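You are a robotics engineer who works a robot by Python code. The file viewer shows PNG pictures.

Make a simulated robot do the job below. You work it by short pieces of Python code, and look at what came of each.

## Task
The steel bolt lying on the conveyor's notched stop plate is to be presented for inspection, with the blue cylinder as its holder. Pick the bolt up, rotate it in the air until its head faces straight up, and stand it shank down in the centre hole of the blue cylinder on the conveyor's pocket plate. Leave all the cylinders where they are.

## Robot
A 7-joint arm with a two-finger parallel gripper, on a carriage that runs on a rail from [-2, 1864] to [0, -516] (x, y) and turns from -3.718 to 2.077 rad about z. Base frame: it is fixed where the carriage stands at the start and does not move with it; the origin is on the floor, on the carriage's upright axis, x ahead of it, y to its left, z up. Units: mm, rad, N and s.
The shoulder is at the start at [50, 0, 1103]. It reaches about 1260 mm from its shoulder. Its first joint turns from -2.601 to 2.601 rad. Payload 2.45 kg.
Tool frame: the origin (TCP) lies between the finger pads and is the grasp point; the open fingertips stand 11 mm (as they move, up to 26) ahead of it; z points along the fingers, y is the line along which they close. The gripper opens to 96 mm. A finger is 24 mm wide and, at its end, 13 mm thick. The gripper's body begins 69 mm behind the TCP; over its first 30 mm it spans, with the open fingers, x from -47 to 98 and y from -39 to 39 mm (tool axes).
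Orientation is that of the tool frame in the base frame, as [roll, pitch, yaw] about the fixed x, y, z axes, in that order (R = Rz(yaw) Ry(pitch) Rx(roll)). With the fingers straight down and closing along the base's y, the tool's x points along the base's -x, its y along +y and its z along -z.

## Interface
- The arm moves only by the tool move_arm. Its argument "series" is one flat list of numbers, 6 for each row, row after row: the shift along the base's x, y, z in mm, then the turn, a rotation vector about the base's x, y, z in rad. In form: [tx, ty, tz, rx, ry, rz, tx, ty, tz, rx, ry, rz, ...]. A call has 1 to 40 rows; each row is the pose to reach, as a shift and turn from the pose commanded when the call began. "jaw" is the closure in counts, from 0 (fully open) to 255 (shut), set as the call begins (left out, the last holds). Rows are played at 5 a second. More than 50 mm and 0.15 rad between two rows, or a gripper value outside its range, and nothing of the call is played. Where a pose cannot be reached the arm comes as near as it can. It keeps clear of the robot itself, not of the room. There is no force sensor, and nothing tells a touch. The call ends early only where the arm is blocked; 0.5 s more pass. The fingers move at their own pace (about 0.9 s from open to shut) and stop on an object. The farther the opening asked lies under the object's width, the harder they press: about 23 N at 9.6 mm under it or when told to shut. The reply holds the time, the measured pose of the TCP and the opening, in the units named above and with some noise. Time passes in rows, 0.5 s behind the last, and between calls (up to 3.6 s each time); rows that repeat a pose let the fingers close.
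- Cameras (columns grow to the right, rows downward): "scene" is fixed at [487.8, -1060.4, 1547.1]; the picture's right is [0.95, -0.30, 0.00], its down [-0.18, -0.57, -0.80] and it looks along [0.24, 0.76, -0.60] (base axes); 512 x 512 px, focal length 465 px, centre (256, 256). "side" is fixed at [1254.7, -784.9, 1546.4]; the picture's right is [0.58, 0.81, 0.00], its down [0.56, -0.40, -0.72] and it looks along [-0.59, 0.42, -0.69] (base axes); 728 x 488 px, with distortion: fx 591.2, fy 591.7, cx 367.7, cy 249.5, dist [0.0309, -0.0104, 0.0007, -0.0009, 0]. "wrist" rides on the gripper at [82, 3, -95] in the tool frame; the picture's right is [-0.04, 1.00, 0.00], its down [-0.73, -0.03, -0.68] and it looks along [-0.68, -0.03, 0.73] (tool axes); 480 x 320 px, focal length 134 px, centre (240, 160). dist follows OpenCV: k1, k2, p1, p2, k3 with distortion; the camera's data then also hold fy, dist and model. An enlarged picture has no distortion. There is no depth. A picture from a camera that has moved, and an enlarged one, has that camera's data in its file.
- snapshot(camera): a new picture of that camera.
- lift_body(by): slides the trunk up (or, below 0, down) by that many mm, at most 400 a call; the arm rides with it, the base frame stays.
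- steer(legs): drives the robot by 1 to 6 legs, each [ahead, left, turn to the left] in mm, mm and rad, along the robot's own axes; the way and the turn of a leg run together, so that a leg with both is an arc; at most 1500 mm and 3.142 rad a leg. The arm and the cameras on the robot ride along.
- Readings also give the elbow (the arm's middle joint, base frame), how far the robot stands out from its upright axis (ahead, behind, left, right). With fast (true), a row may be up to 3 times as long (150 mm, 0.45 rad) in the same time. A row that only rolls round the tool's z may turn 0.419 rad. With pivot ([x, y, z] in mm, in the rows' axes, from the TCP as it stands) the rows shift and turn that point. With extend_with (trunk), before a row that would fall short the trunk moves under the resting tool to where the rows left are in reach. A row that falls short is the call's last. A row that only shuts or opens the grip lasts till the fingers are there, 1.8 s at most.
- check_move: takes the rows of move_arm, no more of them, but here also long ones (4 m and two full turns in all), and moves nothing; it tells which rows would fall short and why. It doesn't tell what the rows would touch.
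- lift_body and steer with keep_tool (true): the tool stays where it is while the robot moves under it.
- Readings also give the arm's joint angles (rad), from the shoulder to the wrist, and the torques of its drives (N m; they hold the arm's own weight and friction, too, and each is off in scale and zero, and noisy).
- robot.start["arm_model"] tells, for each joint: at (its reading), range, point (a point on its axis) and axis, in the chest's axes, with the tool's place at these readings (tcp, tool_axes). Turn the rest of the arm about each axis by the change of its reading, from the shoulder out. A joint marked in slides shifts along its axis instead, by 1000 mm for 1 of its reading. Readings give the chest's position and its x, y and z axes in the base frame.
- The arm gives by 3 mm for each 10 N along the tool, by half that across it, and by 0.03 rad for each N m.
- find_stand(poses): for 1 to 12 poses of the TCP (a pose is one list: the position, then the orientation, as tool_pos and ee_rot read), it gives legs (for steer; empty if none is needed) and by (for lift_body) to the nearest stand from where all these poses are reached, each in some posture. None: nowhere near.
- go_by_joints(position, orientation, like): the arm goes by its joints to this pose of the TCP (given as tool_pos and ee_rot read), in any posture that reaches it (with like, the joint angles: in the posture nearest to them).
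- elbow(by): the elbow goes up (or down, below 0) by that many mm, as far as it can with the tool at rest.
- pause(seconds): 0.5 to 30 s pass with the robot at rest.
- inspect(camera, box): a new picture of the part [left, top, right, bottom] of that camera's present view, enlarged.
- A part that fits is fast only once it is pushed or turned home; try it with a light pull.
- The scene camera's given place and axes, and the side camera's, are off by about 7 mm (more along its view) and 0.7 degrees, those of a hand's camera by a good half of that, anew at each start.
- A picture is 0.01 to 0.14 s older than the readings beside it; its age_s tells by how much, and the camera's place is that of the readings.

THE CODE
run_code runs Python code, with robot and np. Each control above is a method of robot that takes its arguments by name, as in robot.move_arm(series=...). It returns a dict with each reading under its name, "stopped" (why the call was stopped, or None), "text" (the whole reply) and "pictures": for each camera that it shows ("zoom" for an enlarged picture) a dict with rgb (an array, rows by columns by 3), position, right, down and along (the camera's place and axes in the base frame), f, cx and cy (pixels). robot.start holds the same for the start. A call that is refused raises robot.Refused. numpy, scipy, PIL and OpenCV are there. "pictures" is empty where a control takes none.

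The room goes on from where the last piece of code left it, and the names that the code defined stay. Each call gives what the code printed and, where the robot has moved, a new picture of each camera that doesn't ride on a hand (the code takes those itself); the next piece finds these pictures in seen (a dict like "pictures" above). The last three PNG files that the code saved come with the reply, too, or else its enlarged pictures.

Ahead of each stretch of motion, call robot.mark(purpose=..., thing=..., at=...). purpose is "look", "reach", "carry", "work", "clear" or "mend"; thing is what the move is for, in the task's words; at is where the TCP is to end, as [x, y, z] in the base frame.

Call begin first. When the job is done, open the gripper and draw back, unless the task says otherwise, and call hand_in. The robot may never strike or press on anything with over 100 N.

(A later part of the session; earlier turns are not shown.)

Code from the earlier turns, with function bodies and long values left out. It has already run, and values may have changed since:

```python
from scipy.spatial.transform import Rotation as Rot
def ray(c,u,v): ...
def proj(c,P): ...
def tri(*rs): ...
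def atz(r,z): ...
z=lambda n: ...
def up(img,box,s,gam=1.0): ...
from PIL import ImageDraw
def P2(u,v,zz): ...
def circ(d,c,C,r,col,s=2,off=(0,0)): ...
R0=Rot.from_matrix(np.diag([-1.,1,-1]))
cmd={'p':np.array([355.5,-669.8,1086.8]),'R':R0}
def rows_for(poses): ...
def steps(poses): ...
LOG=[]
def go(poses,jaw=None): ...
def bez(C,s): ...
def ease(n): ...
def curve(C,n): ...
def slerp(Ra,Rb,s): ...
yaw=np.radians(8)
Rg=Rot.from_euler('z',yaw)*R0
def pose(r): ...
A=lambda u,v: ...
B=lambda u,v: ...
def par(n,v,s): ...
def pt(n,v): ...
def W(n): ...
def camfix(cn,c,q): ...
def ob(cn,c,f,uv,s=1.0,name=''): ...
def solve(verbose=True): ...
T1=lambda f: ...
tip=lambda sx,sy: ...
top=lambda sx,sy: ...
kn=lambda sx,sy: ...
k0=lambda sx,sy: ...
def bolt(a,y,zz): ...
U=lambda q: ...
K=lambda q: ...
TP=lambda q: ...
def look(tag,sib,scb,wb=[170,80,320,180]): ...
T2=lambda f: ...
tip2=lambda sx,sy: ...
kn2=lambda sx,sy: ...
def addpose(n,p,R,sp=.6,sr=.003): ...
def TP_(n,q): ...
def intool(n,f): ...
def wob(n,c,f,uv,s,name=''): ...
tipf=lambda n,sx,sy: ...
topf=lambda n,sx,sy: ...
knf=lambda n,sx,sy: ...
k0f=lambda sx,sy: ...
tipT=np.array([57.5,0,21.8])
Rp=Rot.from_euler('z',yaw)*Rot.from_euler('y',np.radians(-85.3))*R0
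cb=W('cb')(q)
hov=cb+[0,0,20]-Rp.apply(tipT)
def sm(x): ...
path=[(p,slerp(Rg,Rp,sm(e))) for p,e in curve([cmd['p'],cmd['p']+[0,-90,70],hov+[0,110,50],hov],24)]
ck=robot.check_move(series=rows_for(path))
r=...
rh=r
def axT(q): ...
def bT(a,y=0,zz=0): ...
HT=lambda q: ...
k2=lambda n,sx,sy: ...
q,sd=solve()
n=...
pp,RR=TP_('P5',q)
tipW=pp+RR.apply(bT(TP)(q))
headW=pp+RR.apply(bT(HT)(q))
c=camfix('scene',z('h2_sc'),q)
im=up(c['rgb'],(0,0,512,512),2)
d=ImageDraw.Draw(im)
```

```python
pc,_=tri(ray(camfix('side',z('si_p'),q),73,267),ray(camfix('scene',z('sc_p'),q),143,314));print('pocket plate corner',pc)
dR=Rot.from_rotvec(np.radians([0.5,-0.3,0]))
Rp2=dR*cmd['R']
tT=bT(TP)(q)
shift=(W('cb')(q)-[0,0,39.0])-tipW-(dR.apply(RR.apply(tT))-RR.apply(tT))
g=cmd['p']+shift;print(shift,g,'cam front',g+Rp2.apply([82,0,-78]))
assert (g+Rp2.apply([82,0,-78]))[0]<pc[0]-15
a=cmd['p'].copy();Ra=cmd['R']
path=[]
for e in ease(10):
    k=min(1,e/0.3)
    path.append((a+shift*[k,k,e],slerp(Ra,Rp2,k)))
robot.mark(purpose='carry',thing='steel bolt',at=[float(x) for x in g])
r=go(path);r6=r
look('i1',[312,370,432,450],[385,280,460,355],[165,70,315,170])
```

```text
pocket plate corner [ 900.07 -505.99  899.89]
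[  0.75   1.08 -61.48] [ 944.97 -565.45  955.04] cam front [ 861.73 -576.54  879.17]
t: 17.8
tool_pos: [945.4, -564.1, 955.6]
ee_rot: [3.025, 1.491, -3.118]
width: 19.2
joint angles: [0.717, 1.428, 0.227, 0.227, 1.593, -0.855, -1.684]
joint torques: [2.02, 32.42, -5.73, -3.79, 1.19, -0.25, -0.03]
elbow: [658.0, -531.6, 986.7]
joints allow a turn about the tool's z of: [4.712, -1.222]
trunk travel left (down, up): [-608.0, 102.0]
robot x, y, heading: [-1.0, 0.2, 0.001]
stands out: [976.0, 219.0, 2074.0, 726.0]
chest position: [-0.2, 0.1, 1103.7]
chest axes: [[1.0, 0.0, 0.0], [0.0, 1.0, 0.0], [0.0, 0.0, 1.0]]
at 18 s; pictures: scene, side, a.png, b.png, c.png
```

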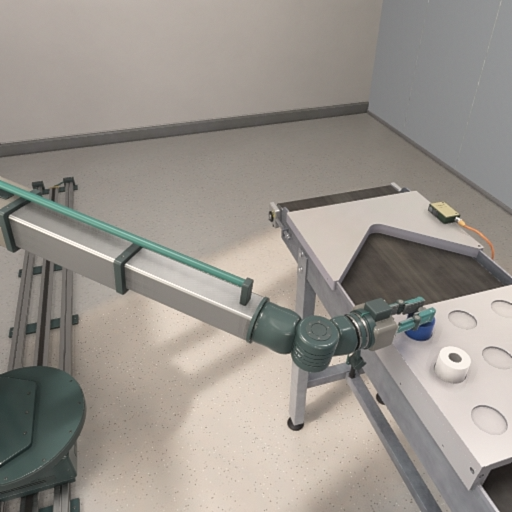

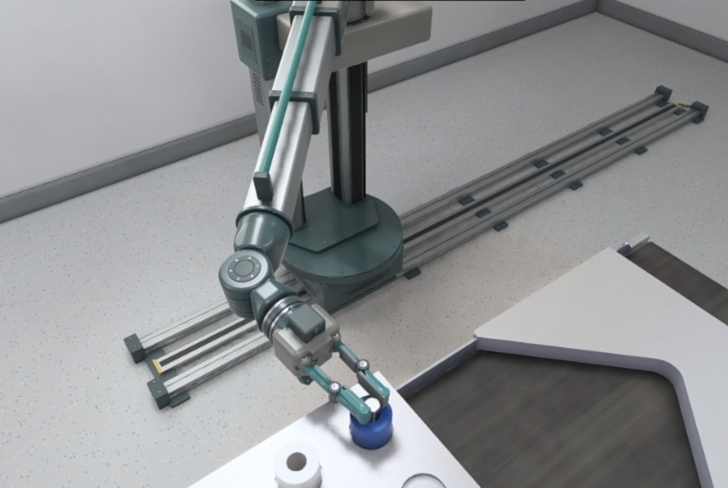

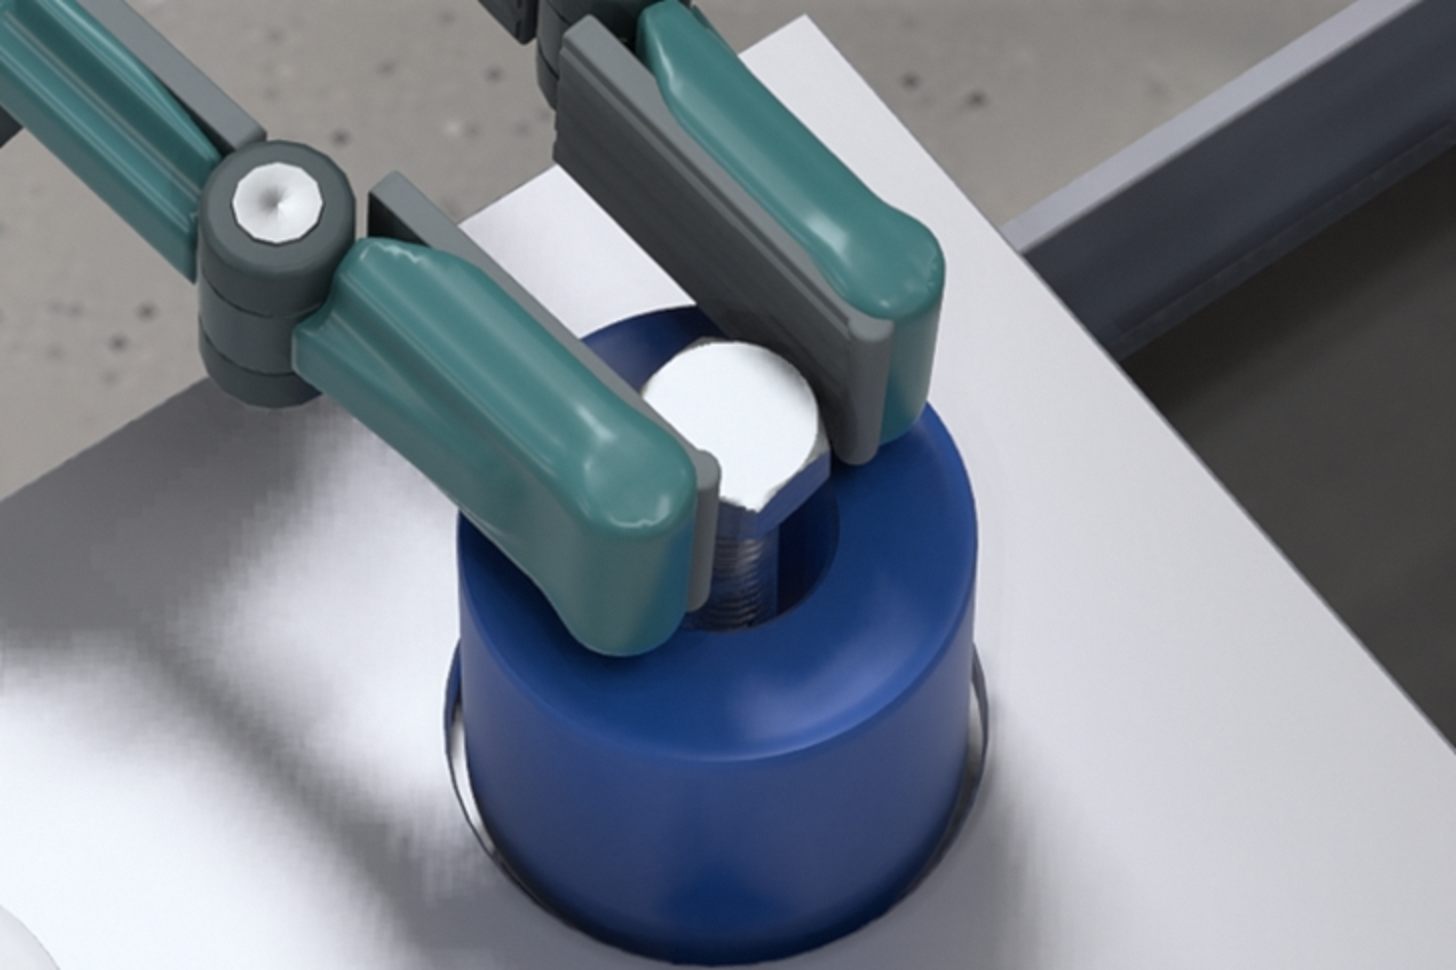

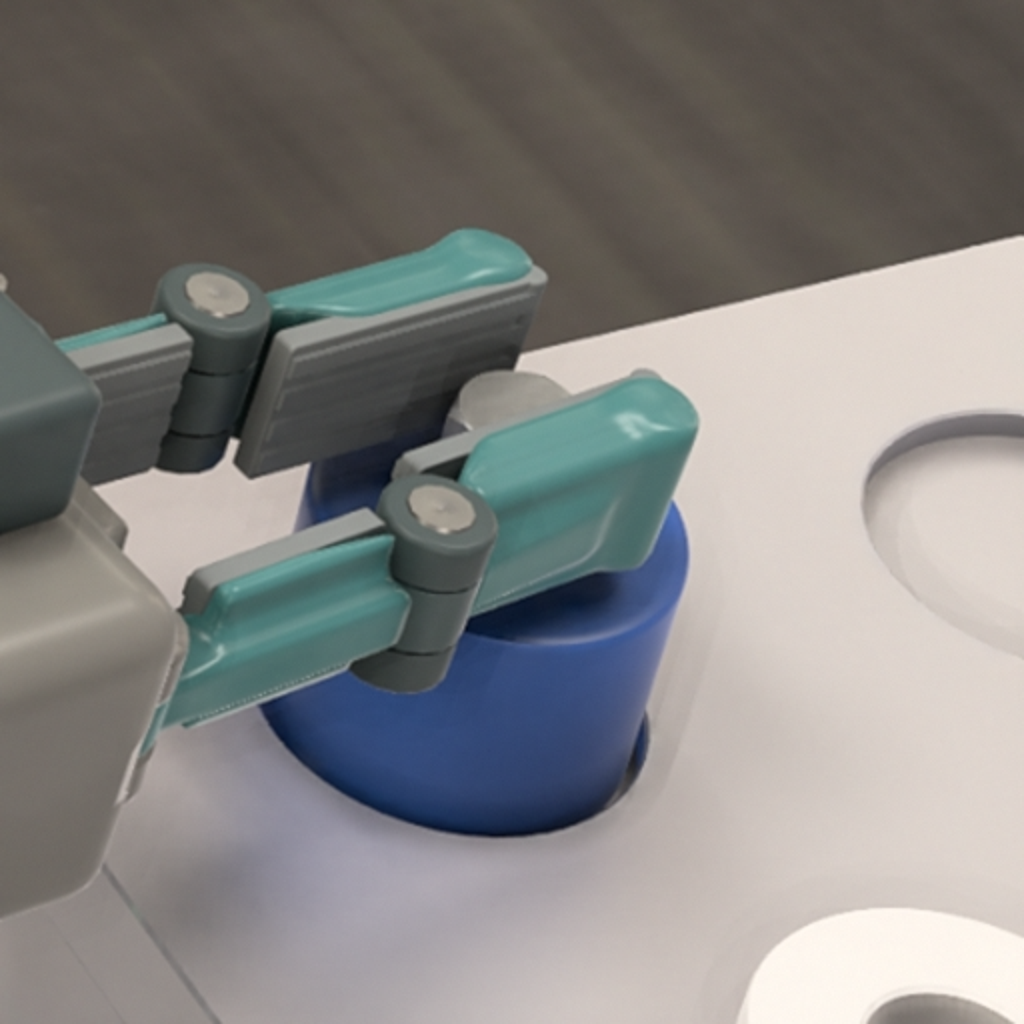

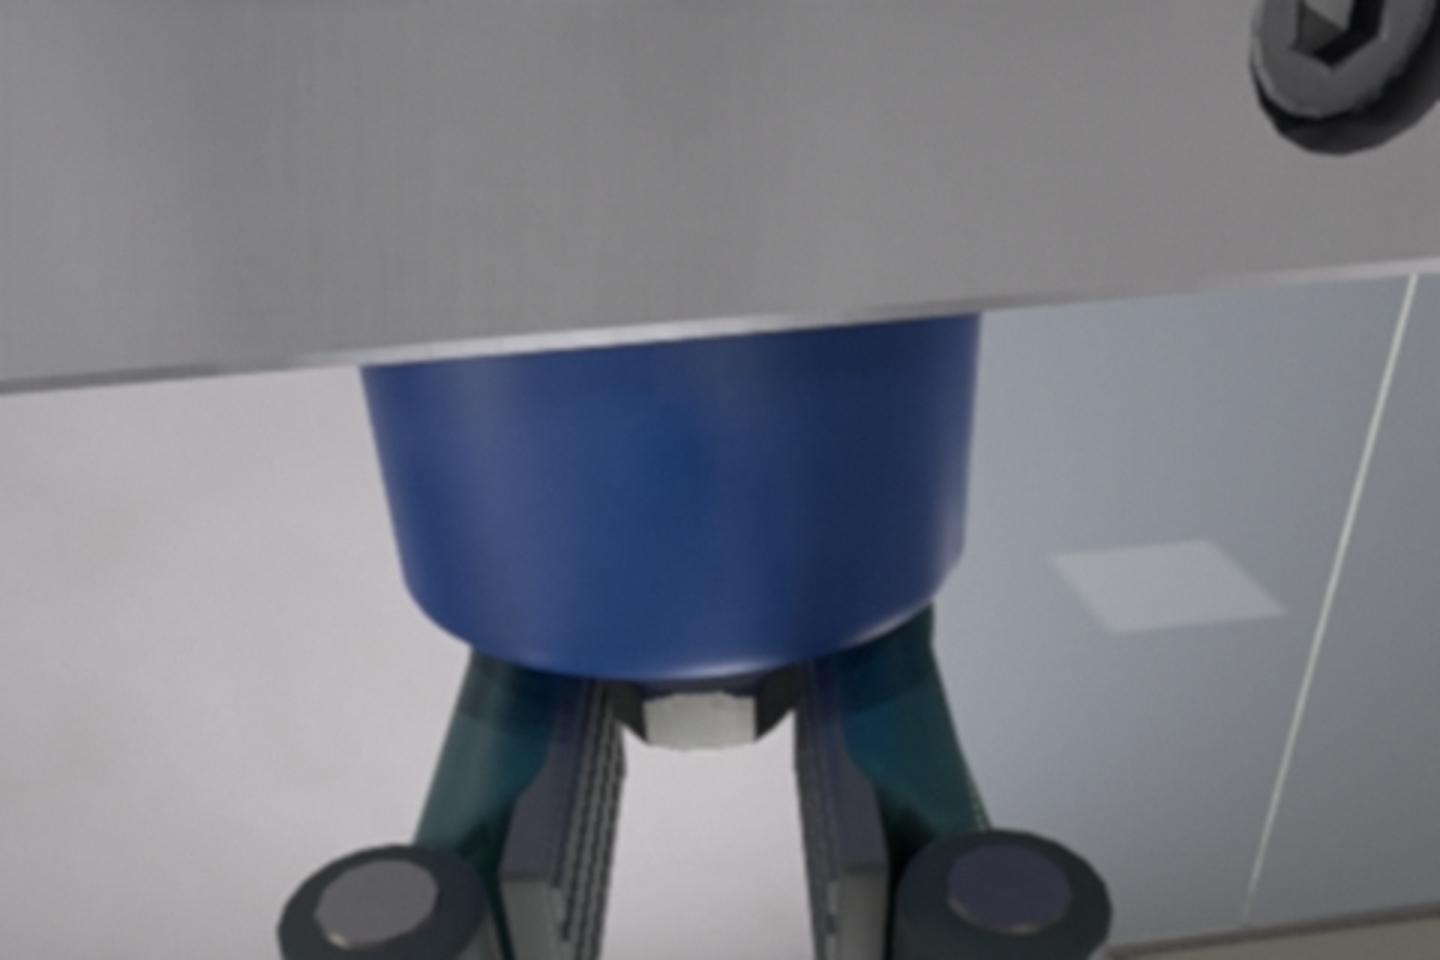

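```python
addpose('P6',*pose(r6),sp=.8);n='P6'
for cn,c,L,s in [('side',z('i1_si'),[(intool(n,bT(HT)),(730,421)),(k2(n,-1,-1),(278,203))],2),
               ('scene',z('i1_sc'),[(k2(n,-1,1),(217,294)),(k2(n,-1,-1),(440,509))],2)]:
    for f,uv in L: ob(cn,c,f,np.array(uv)/s,1,'i'+str(uv))
q,sd=solve()
for n in ('P5','P6'):
    pp,RR=TP_(n,q)
    tipW=pp+RR.apply(bT(TP)(q));headW=pp+RR.apply(bT(HT)(q))
    print(n,pp,'tilt deg',np.degrees((headW-tipW)[:2]/57),'tip-cb',tipW-W('cb')(q),'head-cb',headW-W('cb')(q))
print([ (l['joint torques']) for l in LOG[-2:]])
```

```text
res side (520.7, 202.5) [ 1.91 -1.49]
res wrist k0d [1.94 0.45]
res wrist (549, 562) [-0.22 -1.85]
res side h(706.5, 287) [ 0.41 -1.66]
P5 [ 945.04 -566.21 1017.59] tilt deg [0.67 0.54] tip-cb [-1.06 -1.59 22.4 ] head-cb [-0.39 -1.05 79.39]
P6 [ 946.09 -564.17  956.1 ] tilt deg [ 0.68 -0.  ] tip-cb [ -0.01   1.   -39.09] head-cb [ 0.66  1.   17.91]
[[1.2, 32.64, -4.05, -3.22, 1.36, -0.06, 0.0], [2.02, 32.42, -5.73, -3.79, 1.19, -0.25, -0.03]]
at 18 s; pictures: none, as the robot has not moved
```

```python
g=cmd['p']+[0,-0.3,-1.6]
robot.mark(purpose='carry',thing='steel bolt',at=[float(x) for x in g])
r=go([(g,cmd['R'])])
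look('i2',[312,370,432,450],[385,280,460,355],[165,70,315,170])
import cv2
def shift_of(t1,t2,box):
    a=cv2.cvtColor(z(t1)['rgb'],cv2.COLOR_RGB2GRAY).astype(np.float32);b=cv2.cvtColor(z(t2)['rgb'],cv2.COLOR_RGB2GRAY).astype(np.float32)
    l,t,rr,bb=box;T=a[t:bb,l:rr];m=cv2.matchTemplate(b[t-14:bb+14,l-14:rr+14],T,cv2.TM_CCOEFF_NORMED)
    m=cv2.resize(m,None,fx=10,fy=10,interpolation=cv2.INTER_CUBIC);j,i=np.unravel_index(m.argmax(),m.shape);return (i-4.5)/10-14,(j-4.5)/10-14
print('scene knuckle',shift_of('i1_sc','i2_sc',(195,238,248,275)),'side head',shift_of('i1_si','i2_si',(360,170,415,255)),'side knuckle',shift_of('i1_si','i2_si',(110,75,170,130)),'wrist head',shift_of('i1_wz','i2_wz',(210,229,258,256)))
c=camfix('scene',z('i1_sc'),q);print('px per mm down',proj(c,headW-[0,0,1])-proj(c,headW))
```

```text
t: 18.1
tool_pos: [945.4, -564.1, 955.5]
ee_rot: [3.025, 1.492, -3.116]
width: 19.2
joint angles: [0.717, 1.426, 0.227, 0.227, 1.593, -0.855, -1.686]
joint torques: [2.1, 30.29, -6.15, -4.05, 1.13, -0.29, -0.04]
elbow: [658.0, -531.6, 986.7]
joints allow a turn about the tool's z of: [4.712, -1.222]
trunk travel left (down, up): [-608.0, 102.0]
robot x, y, heading: [-1.0, 0.2, 0.001]
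stands out: [976.0, 218.0, 2074.0, 726.0]
chest position: [-0.3, 0.1, 1103.7]
chest axes: [[1.0, 0.0, 0.0001], [0.0, 1.0, 0.0], [-0.0001, 0.0, 1.0]]
scene knuckle (np.float64(0.34999999999999964), np.float64(0.75)) side head (np.float64(0.34999999999999964), np.float64(2.6499999999999986)) side knuckle (np.float64(0.34999999999999964), np.float64(2.75)) wrist head (np.float64(0.05000000000000071), np.float64(-0.05000000000000071))
px per mm down [-0.79  2.72]
at 18 s; pictures: scene, side, a.png, b.png, c.png
```

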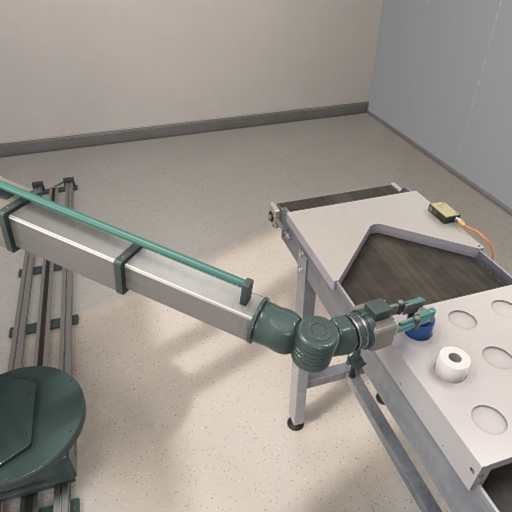

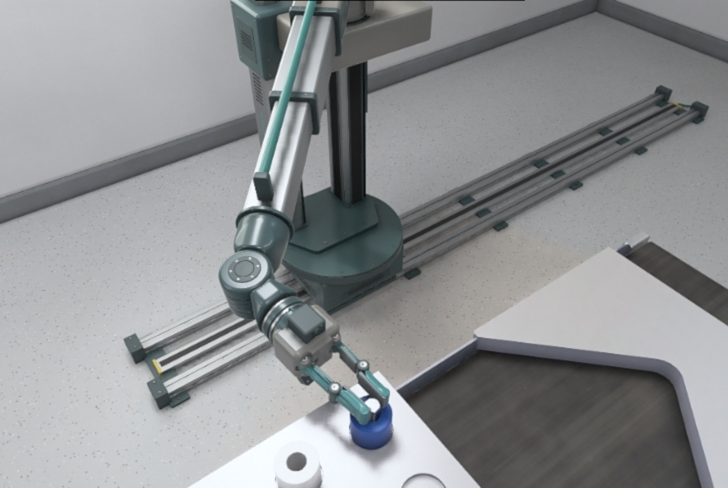

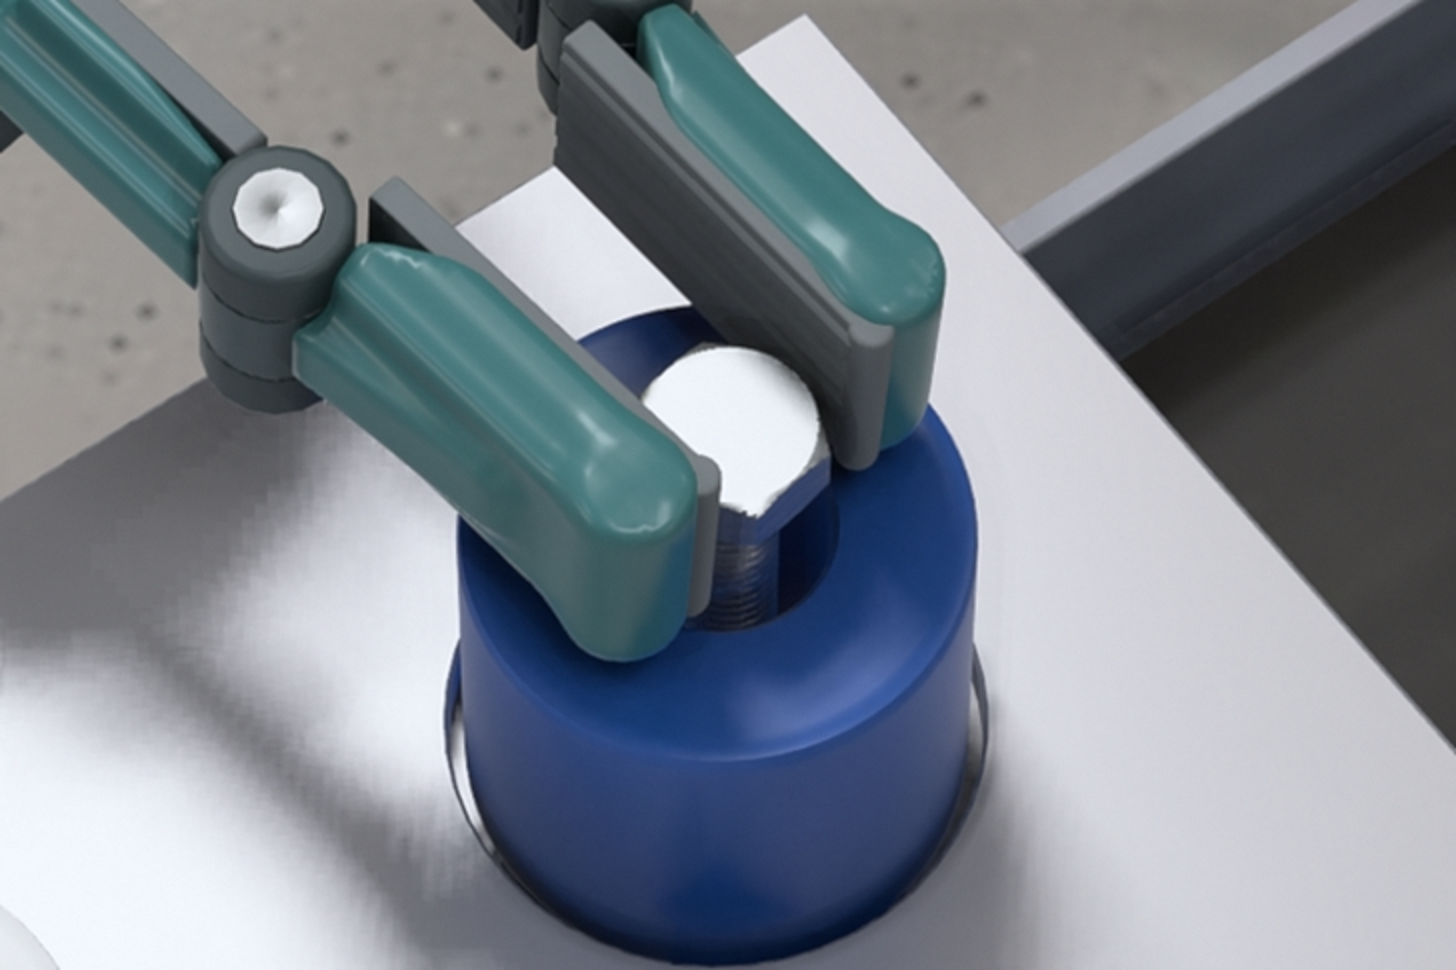

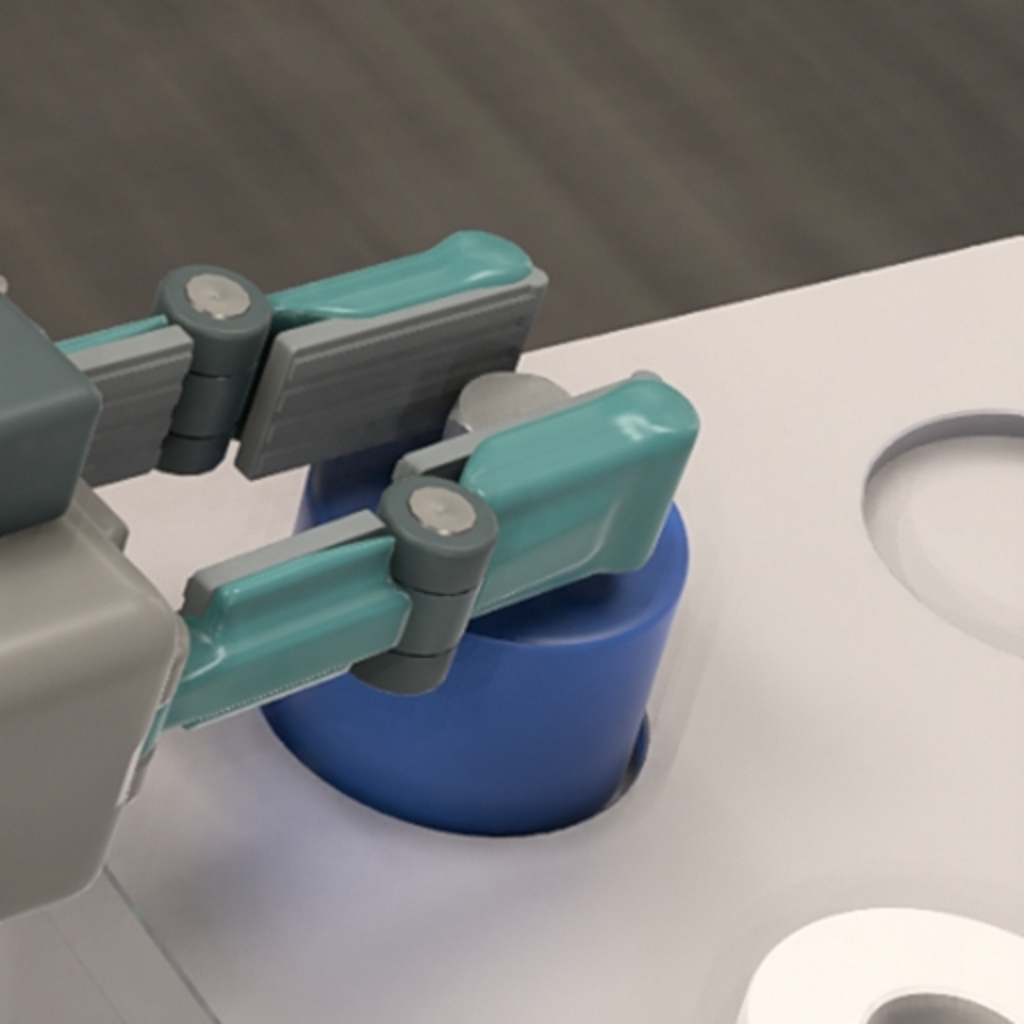

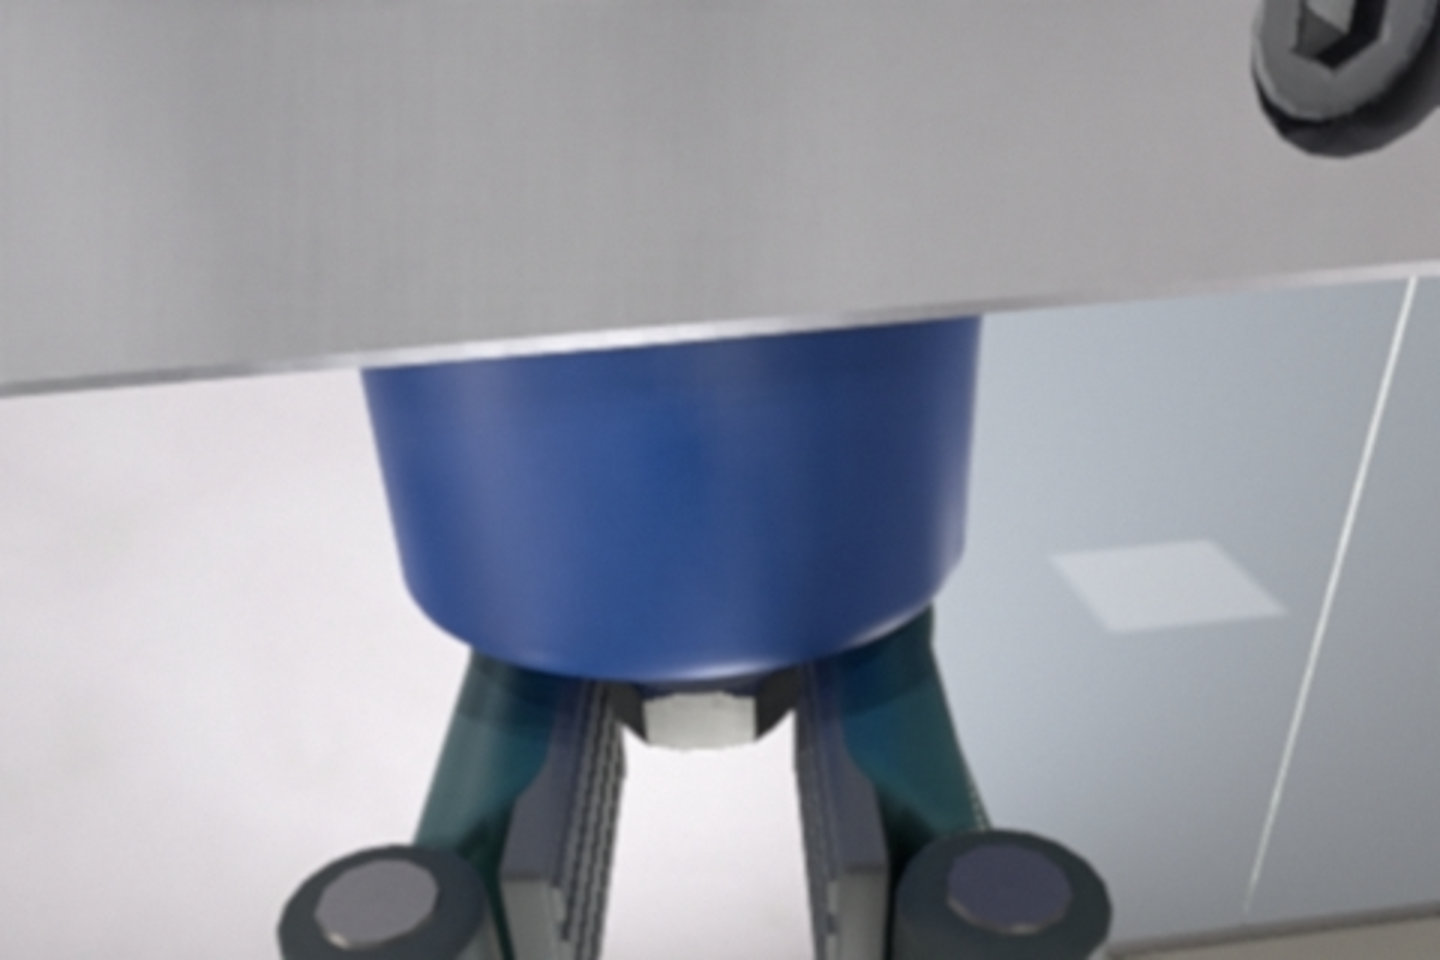

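```python
robot.mark(purpose='clear',thing='steel bolt',at=[float(x) for x in cmd['p']])
r=go([(cmd['p'].copy(),cmd['R'])]*4,jaw=130)
look('i3',[312,370,432,450],[385,280,460,355],[165,70,315,170])
```

```text
t: 19.5
tool_pos: [945.5, -565.2, 953.6]
ee_rot: [3.029, 1.494, -3.113]
width: 47.2
joint angles: [0.717, 1.424, 0.227, 0.227, 1.597, -0.855, -1.689]
joint torques: [1.79, 32.8, -6.09, -4.05, 1.09, -0.29, 0.0]
elbow: [659.0, -531.9, 984.1]
joints allow a turn about the tool's z of: [4.712, -1.222]
trunk travel left (down, up): [-608.0, 102.0]
robot x, y, heading: [-1.0, 0.2, 0.001]
stands out: [976.0, 218.0, 2074.0, 726.0]
chest position: [-0.2, 0.1, 1103.7]
chest axes: [[1.0, 0.0, 0.0], [0.0, 1.0, 0.0], [0.0, 0.0, 1.0]]
at 20 s; pictures: scene, side, a.png, b.png, c.png
```

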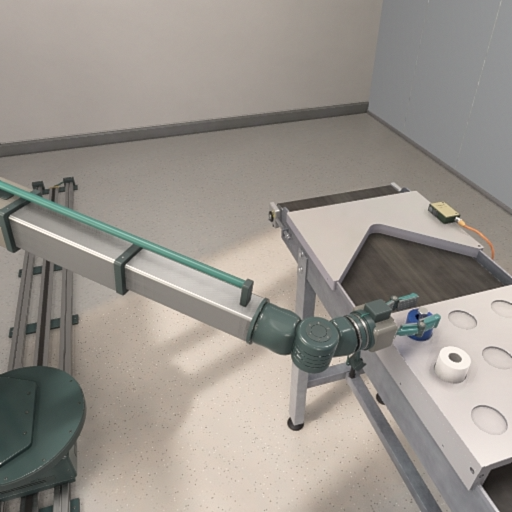

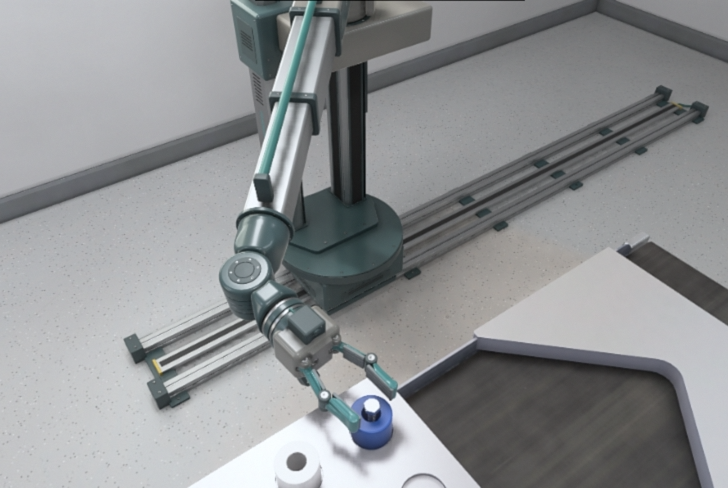

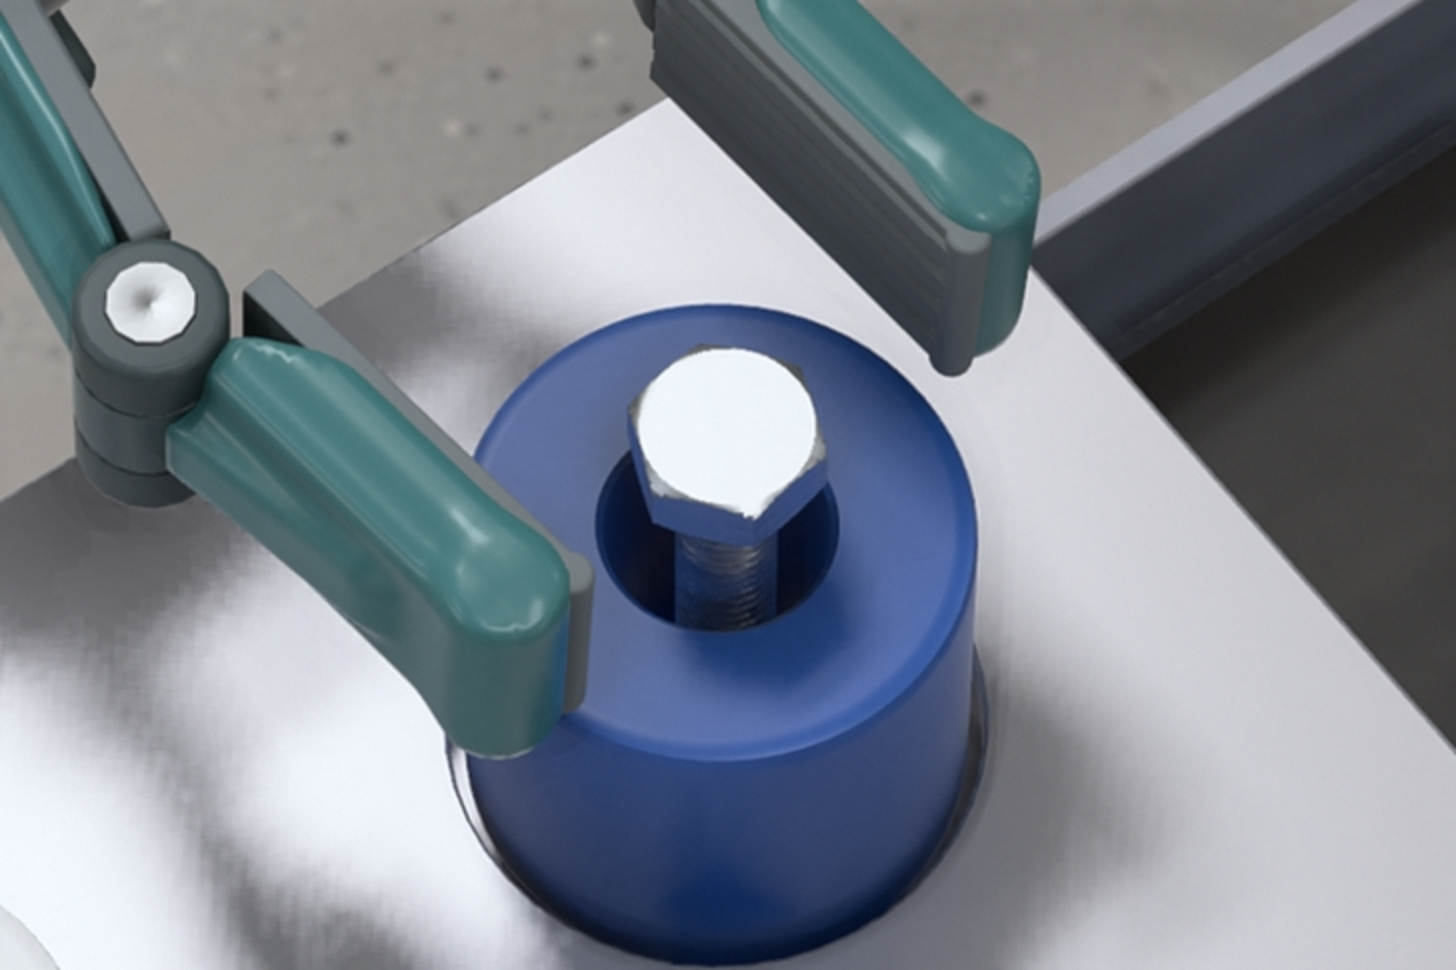

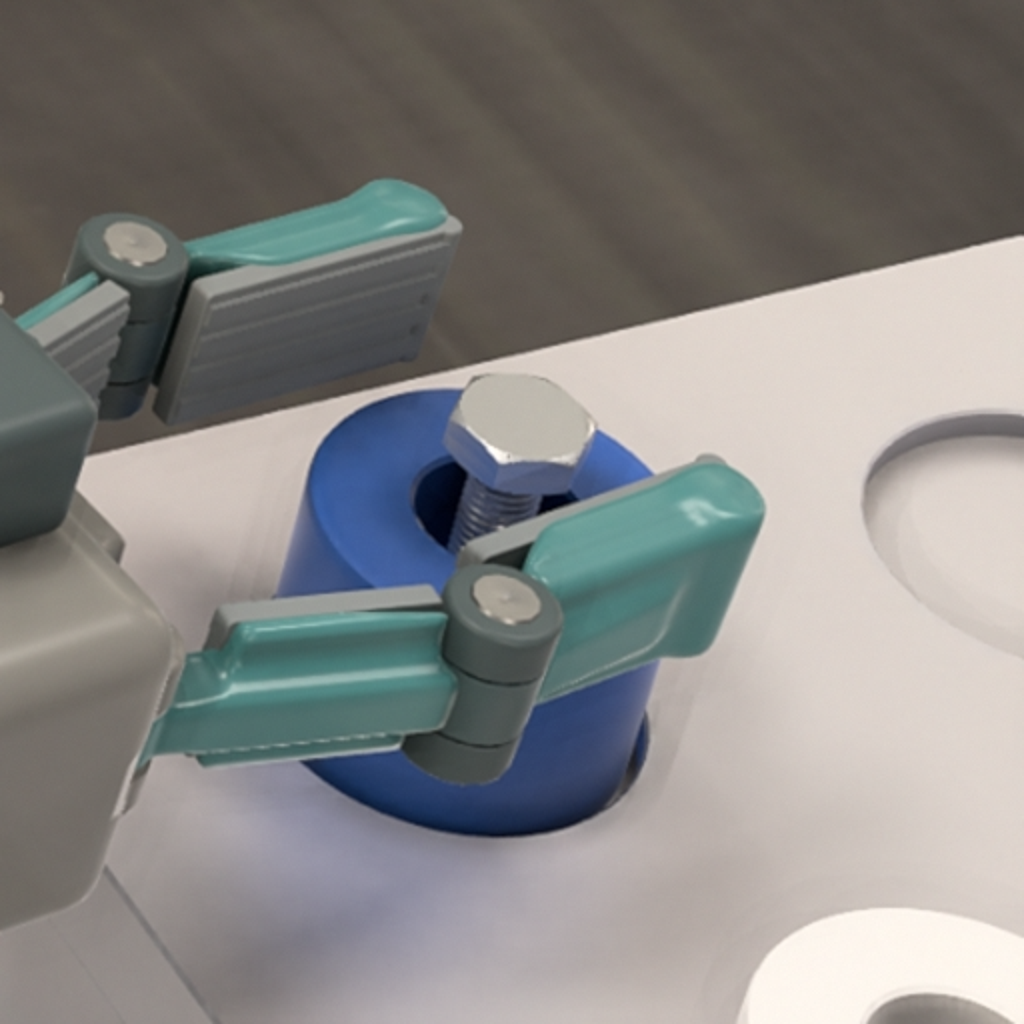

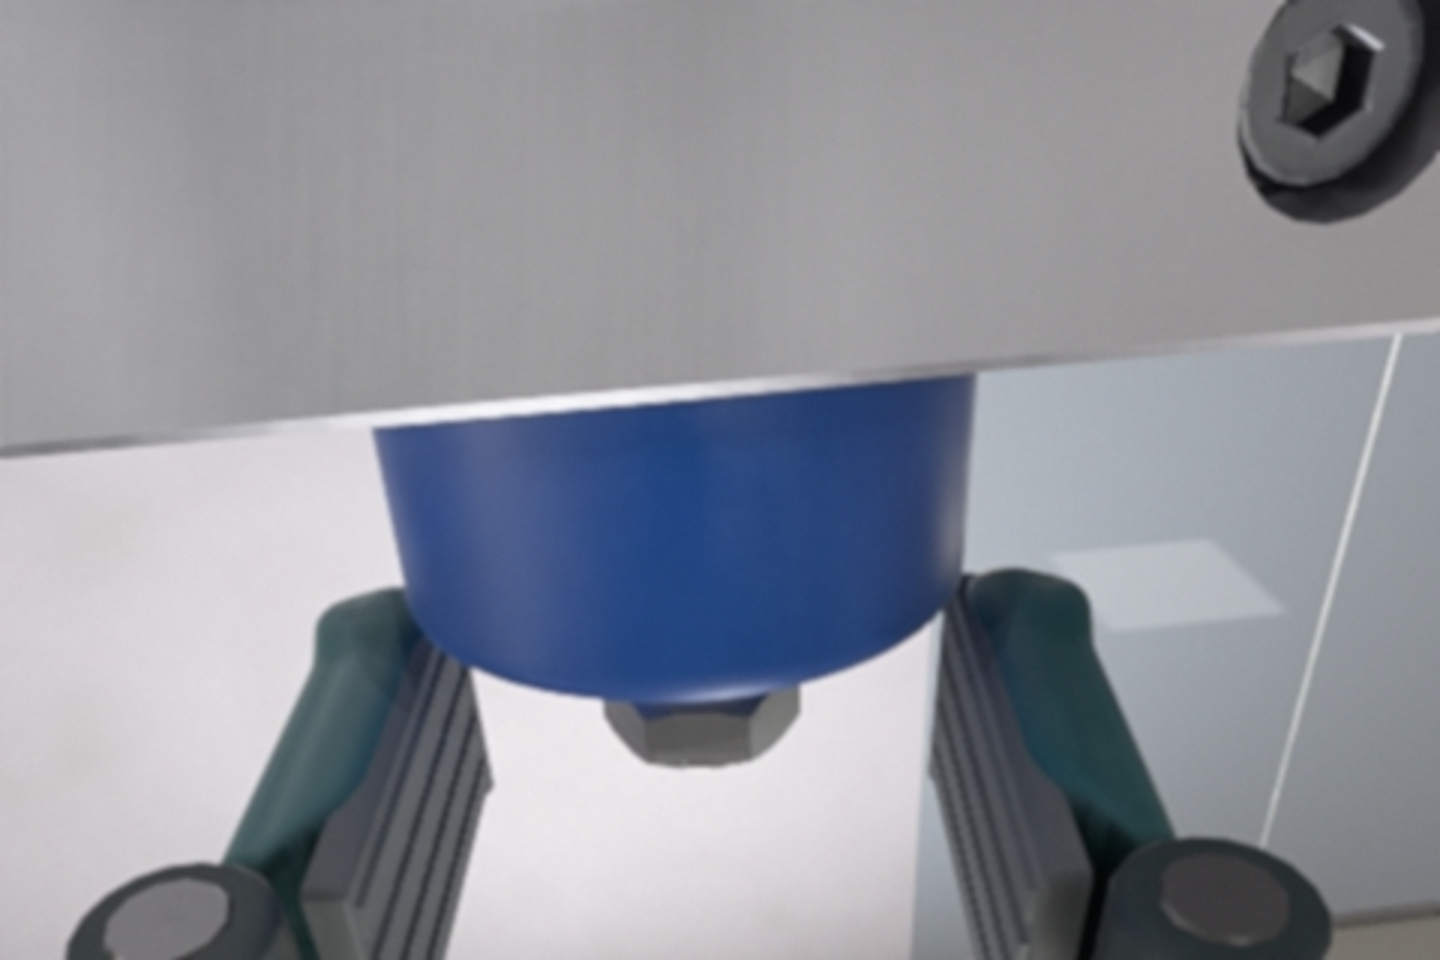

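```python
a=cmd['p'].copy();back=-np.array([np.cos(yaw),np.sin(yaw),0])
g=a+140*back+[0,0,80]
path=[(p,cmd['R']) for p,e in curve([a,a+70*back+[0,0,25],g],9)]
print(steps(path))
robot.mark(purpose='clear',thing='steel bolt',at=[float(x) for x in g])
r=go(path,jaw=0)
look('f',[260,385,416,488],[395,290,495,390],[160,0,320,110])
```

```text
(np.float64(28.118229104132627), 0.0)
t: 21.8
tool_pos: [806.8, -585.1, 1032.3]
ee_rot: [3.029, 1.494, -3.112]
width: 96.0
joint angles: [0.846, 1.504, 0.182, 0.182, 1.522, -0.984, -1.59]
joint torques: [2.8, 29.85, -3.66, -2.32, 1.27, -0.32, -0.03]
elbow: [531.2, -543.4, 1056.5]
joints allow a turn about the tool's z of: [4.538, -1.396]
trunk travel left (down, up): [-608.0, 102.0]
robot x, y, heading: [-1.0, 0.2, 0.001]
stands out: [827.0, 219.0, 2074.0, 726.0]
chest position: [-0.2, 0.1, 1103.7]
chest axes: [[1.0, 0.0, 0.0], [0.0, 1.0, 0.0], [0.0, 0.0, 1.0]]
at 22 s; pictures: scene, side, a.png, b.png, c.png
```

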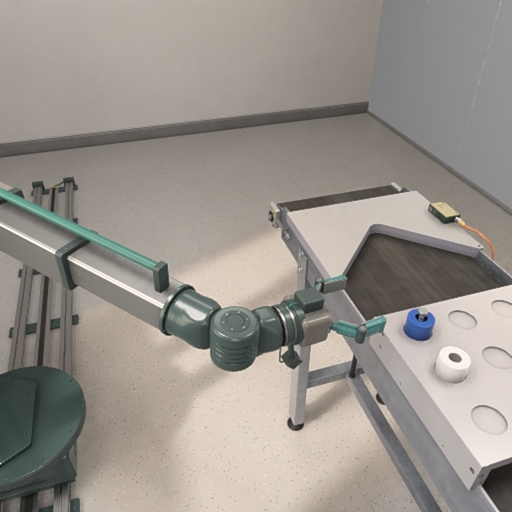

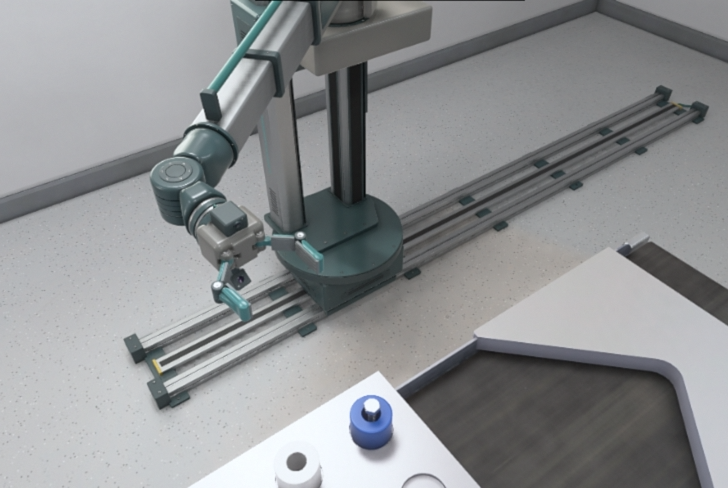

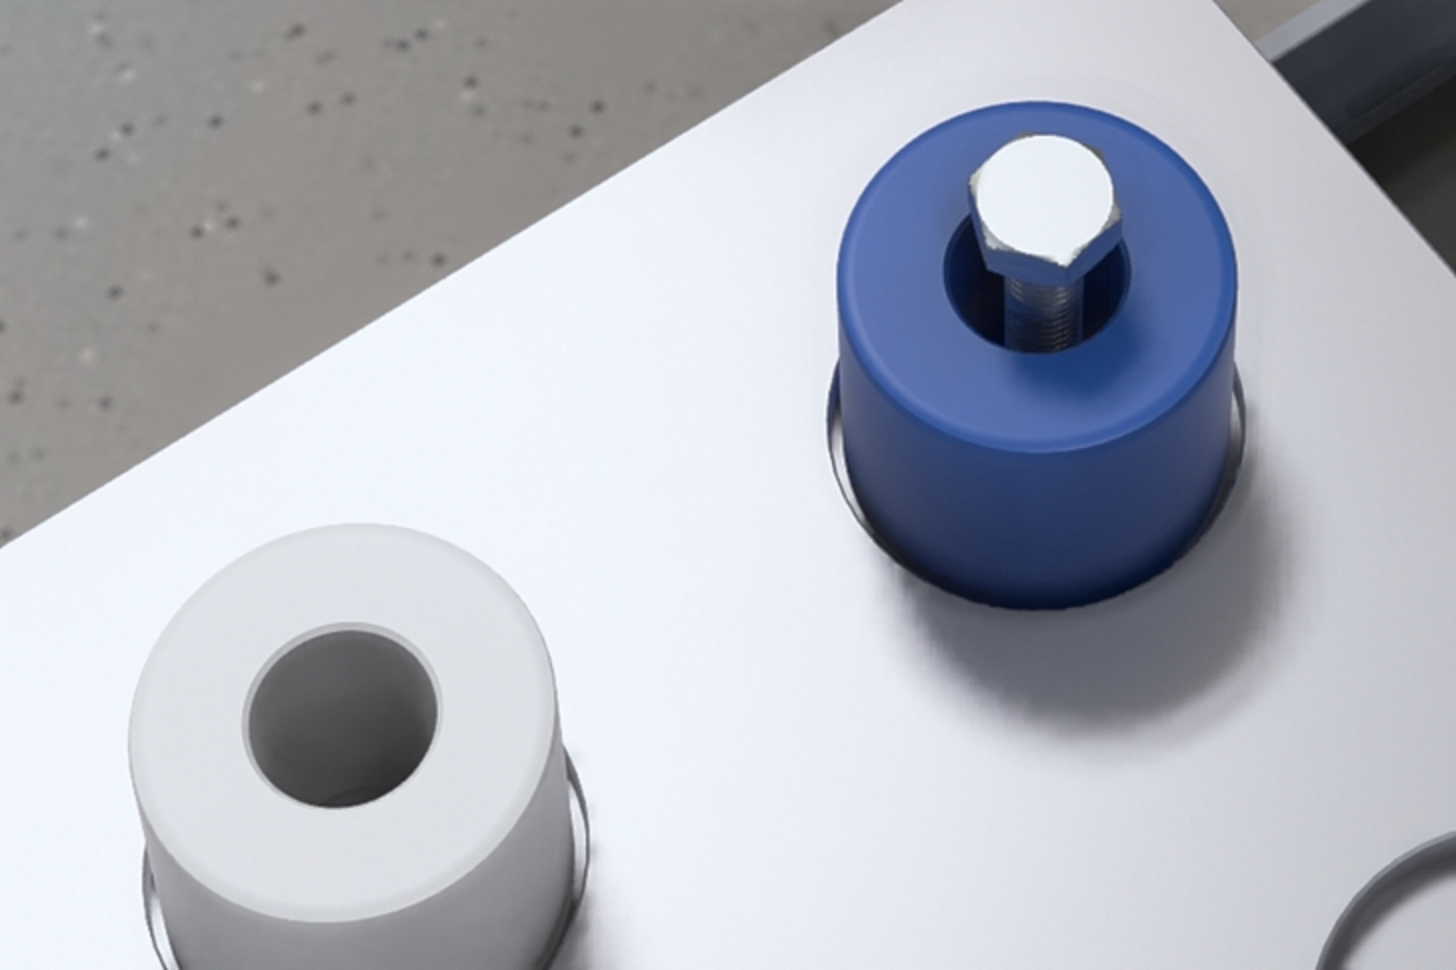

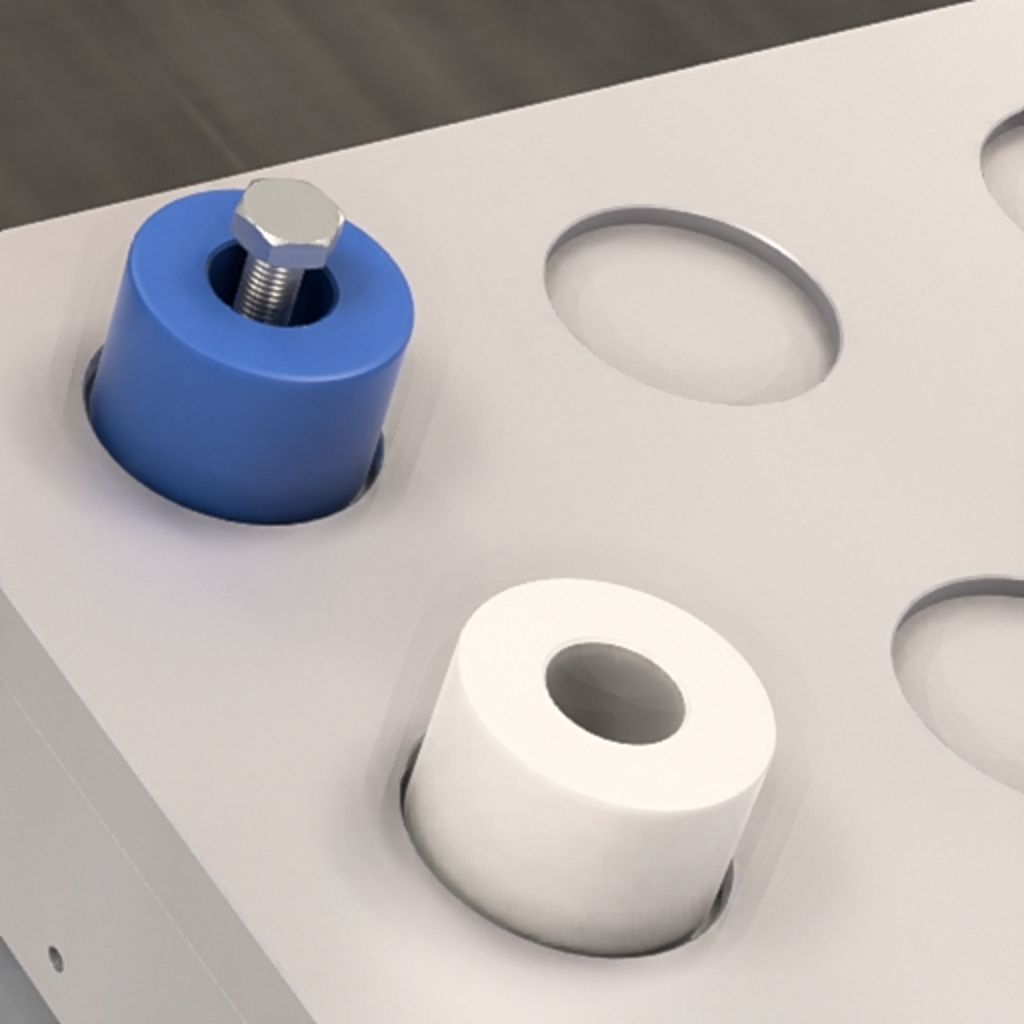

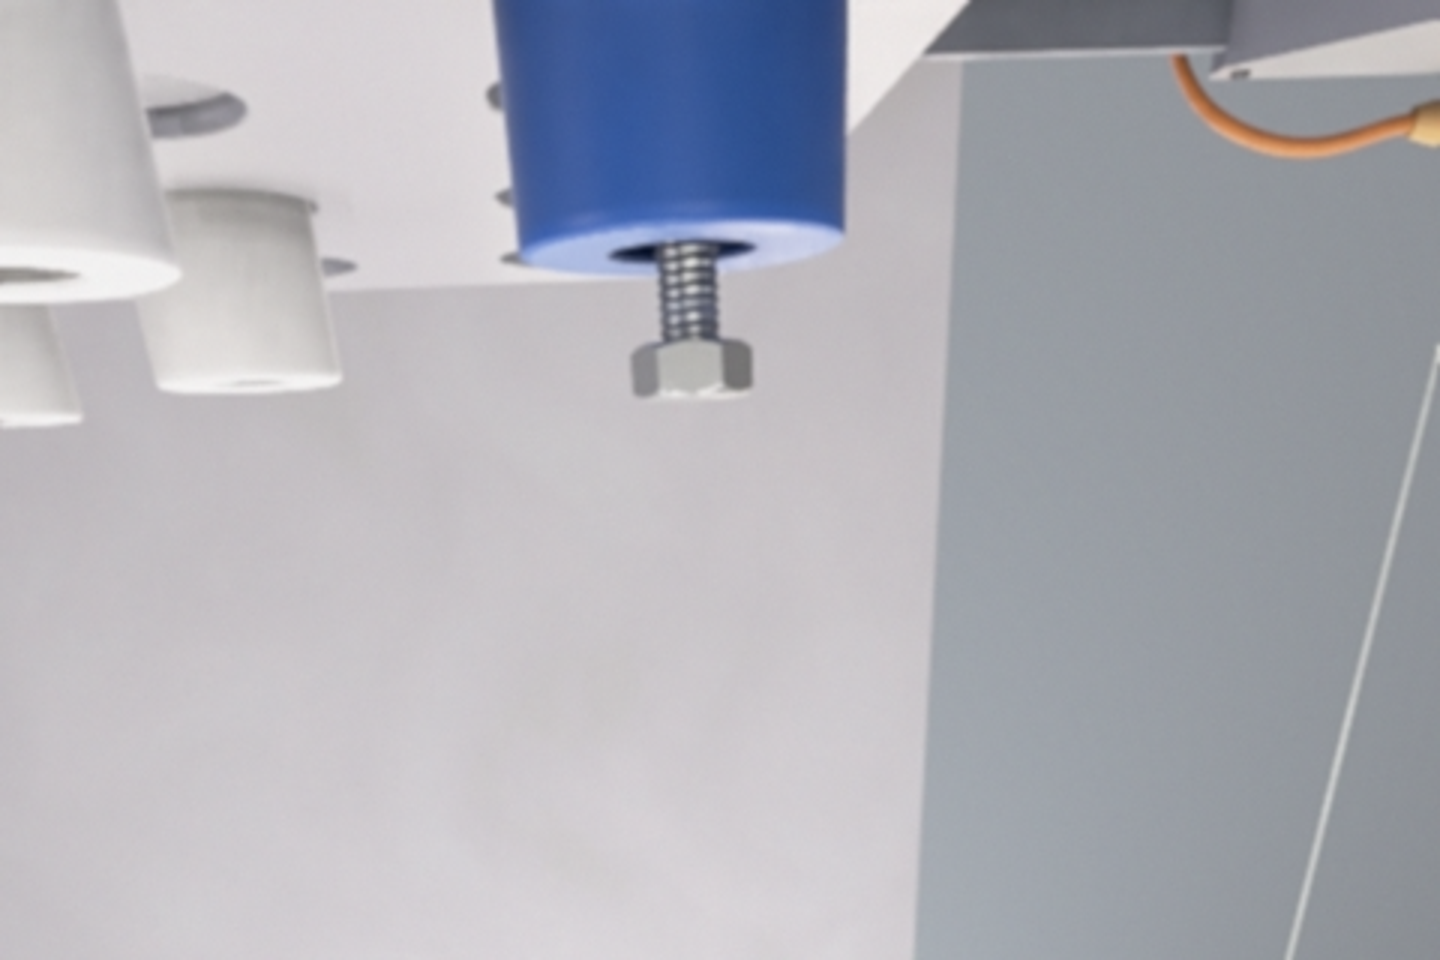

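Request:
hand_in()

```text
Handed in.
```

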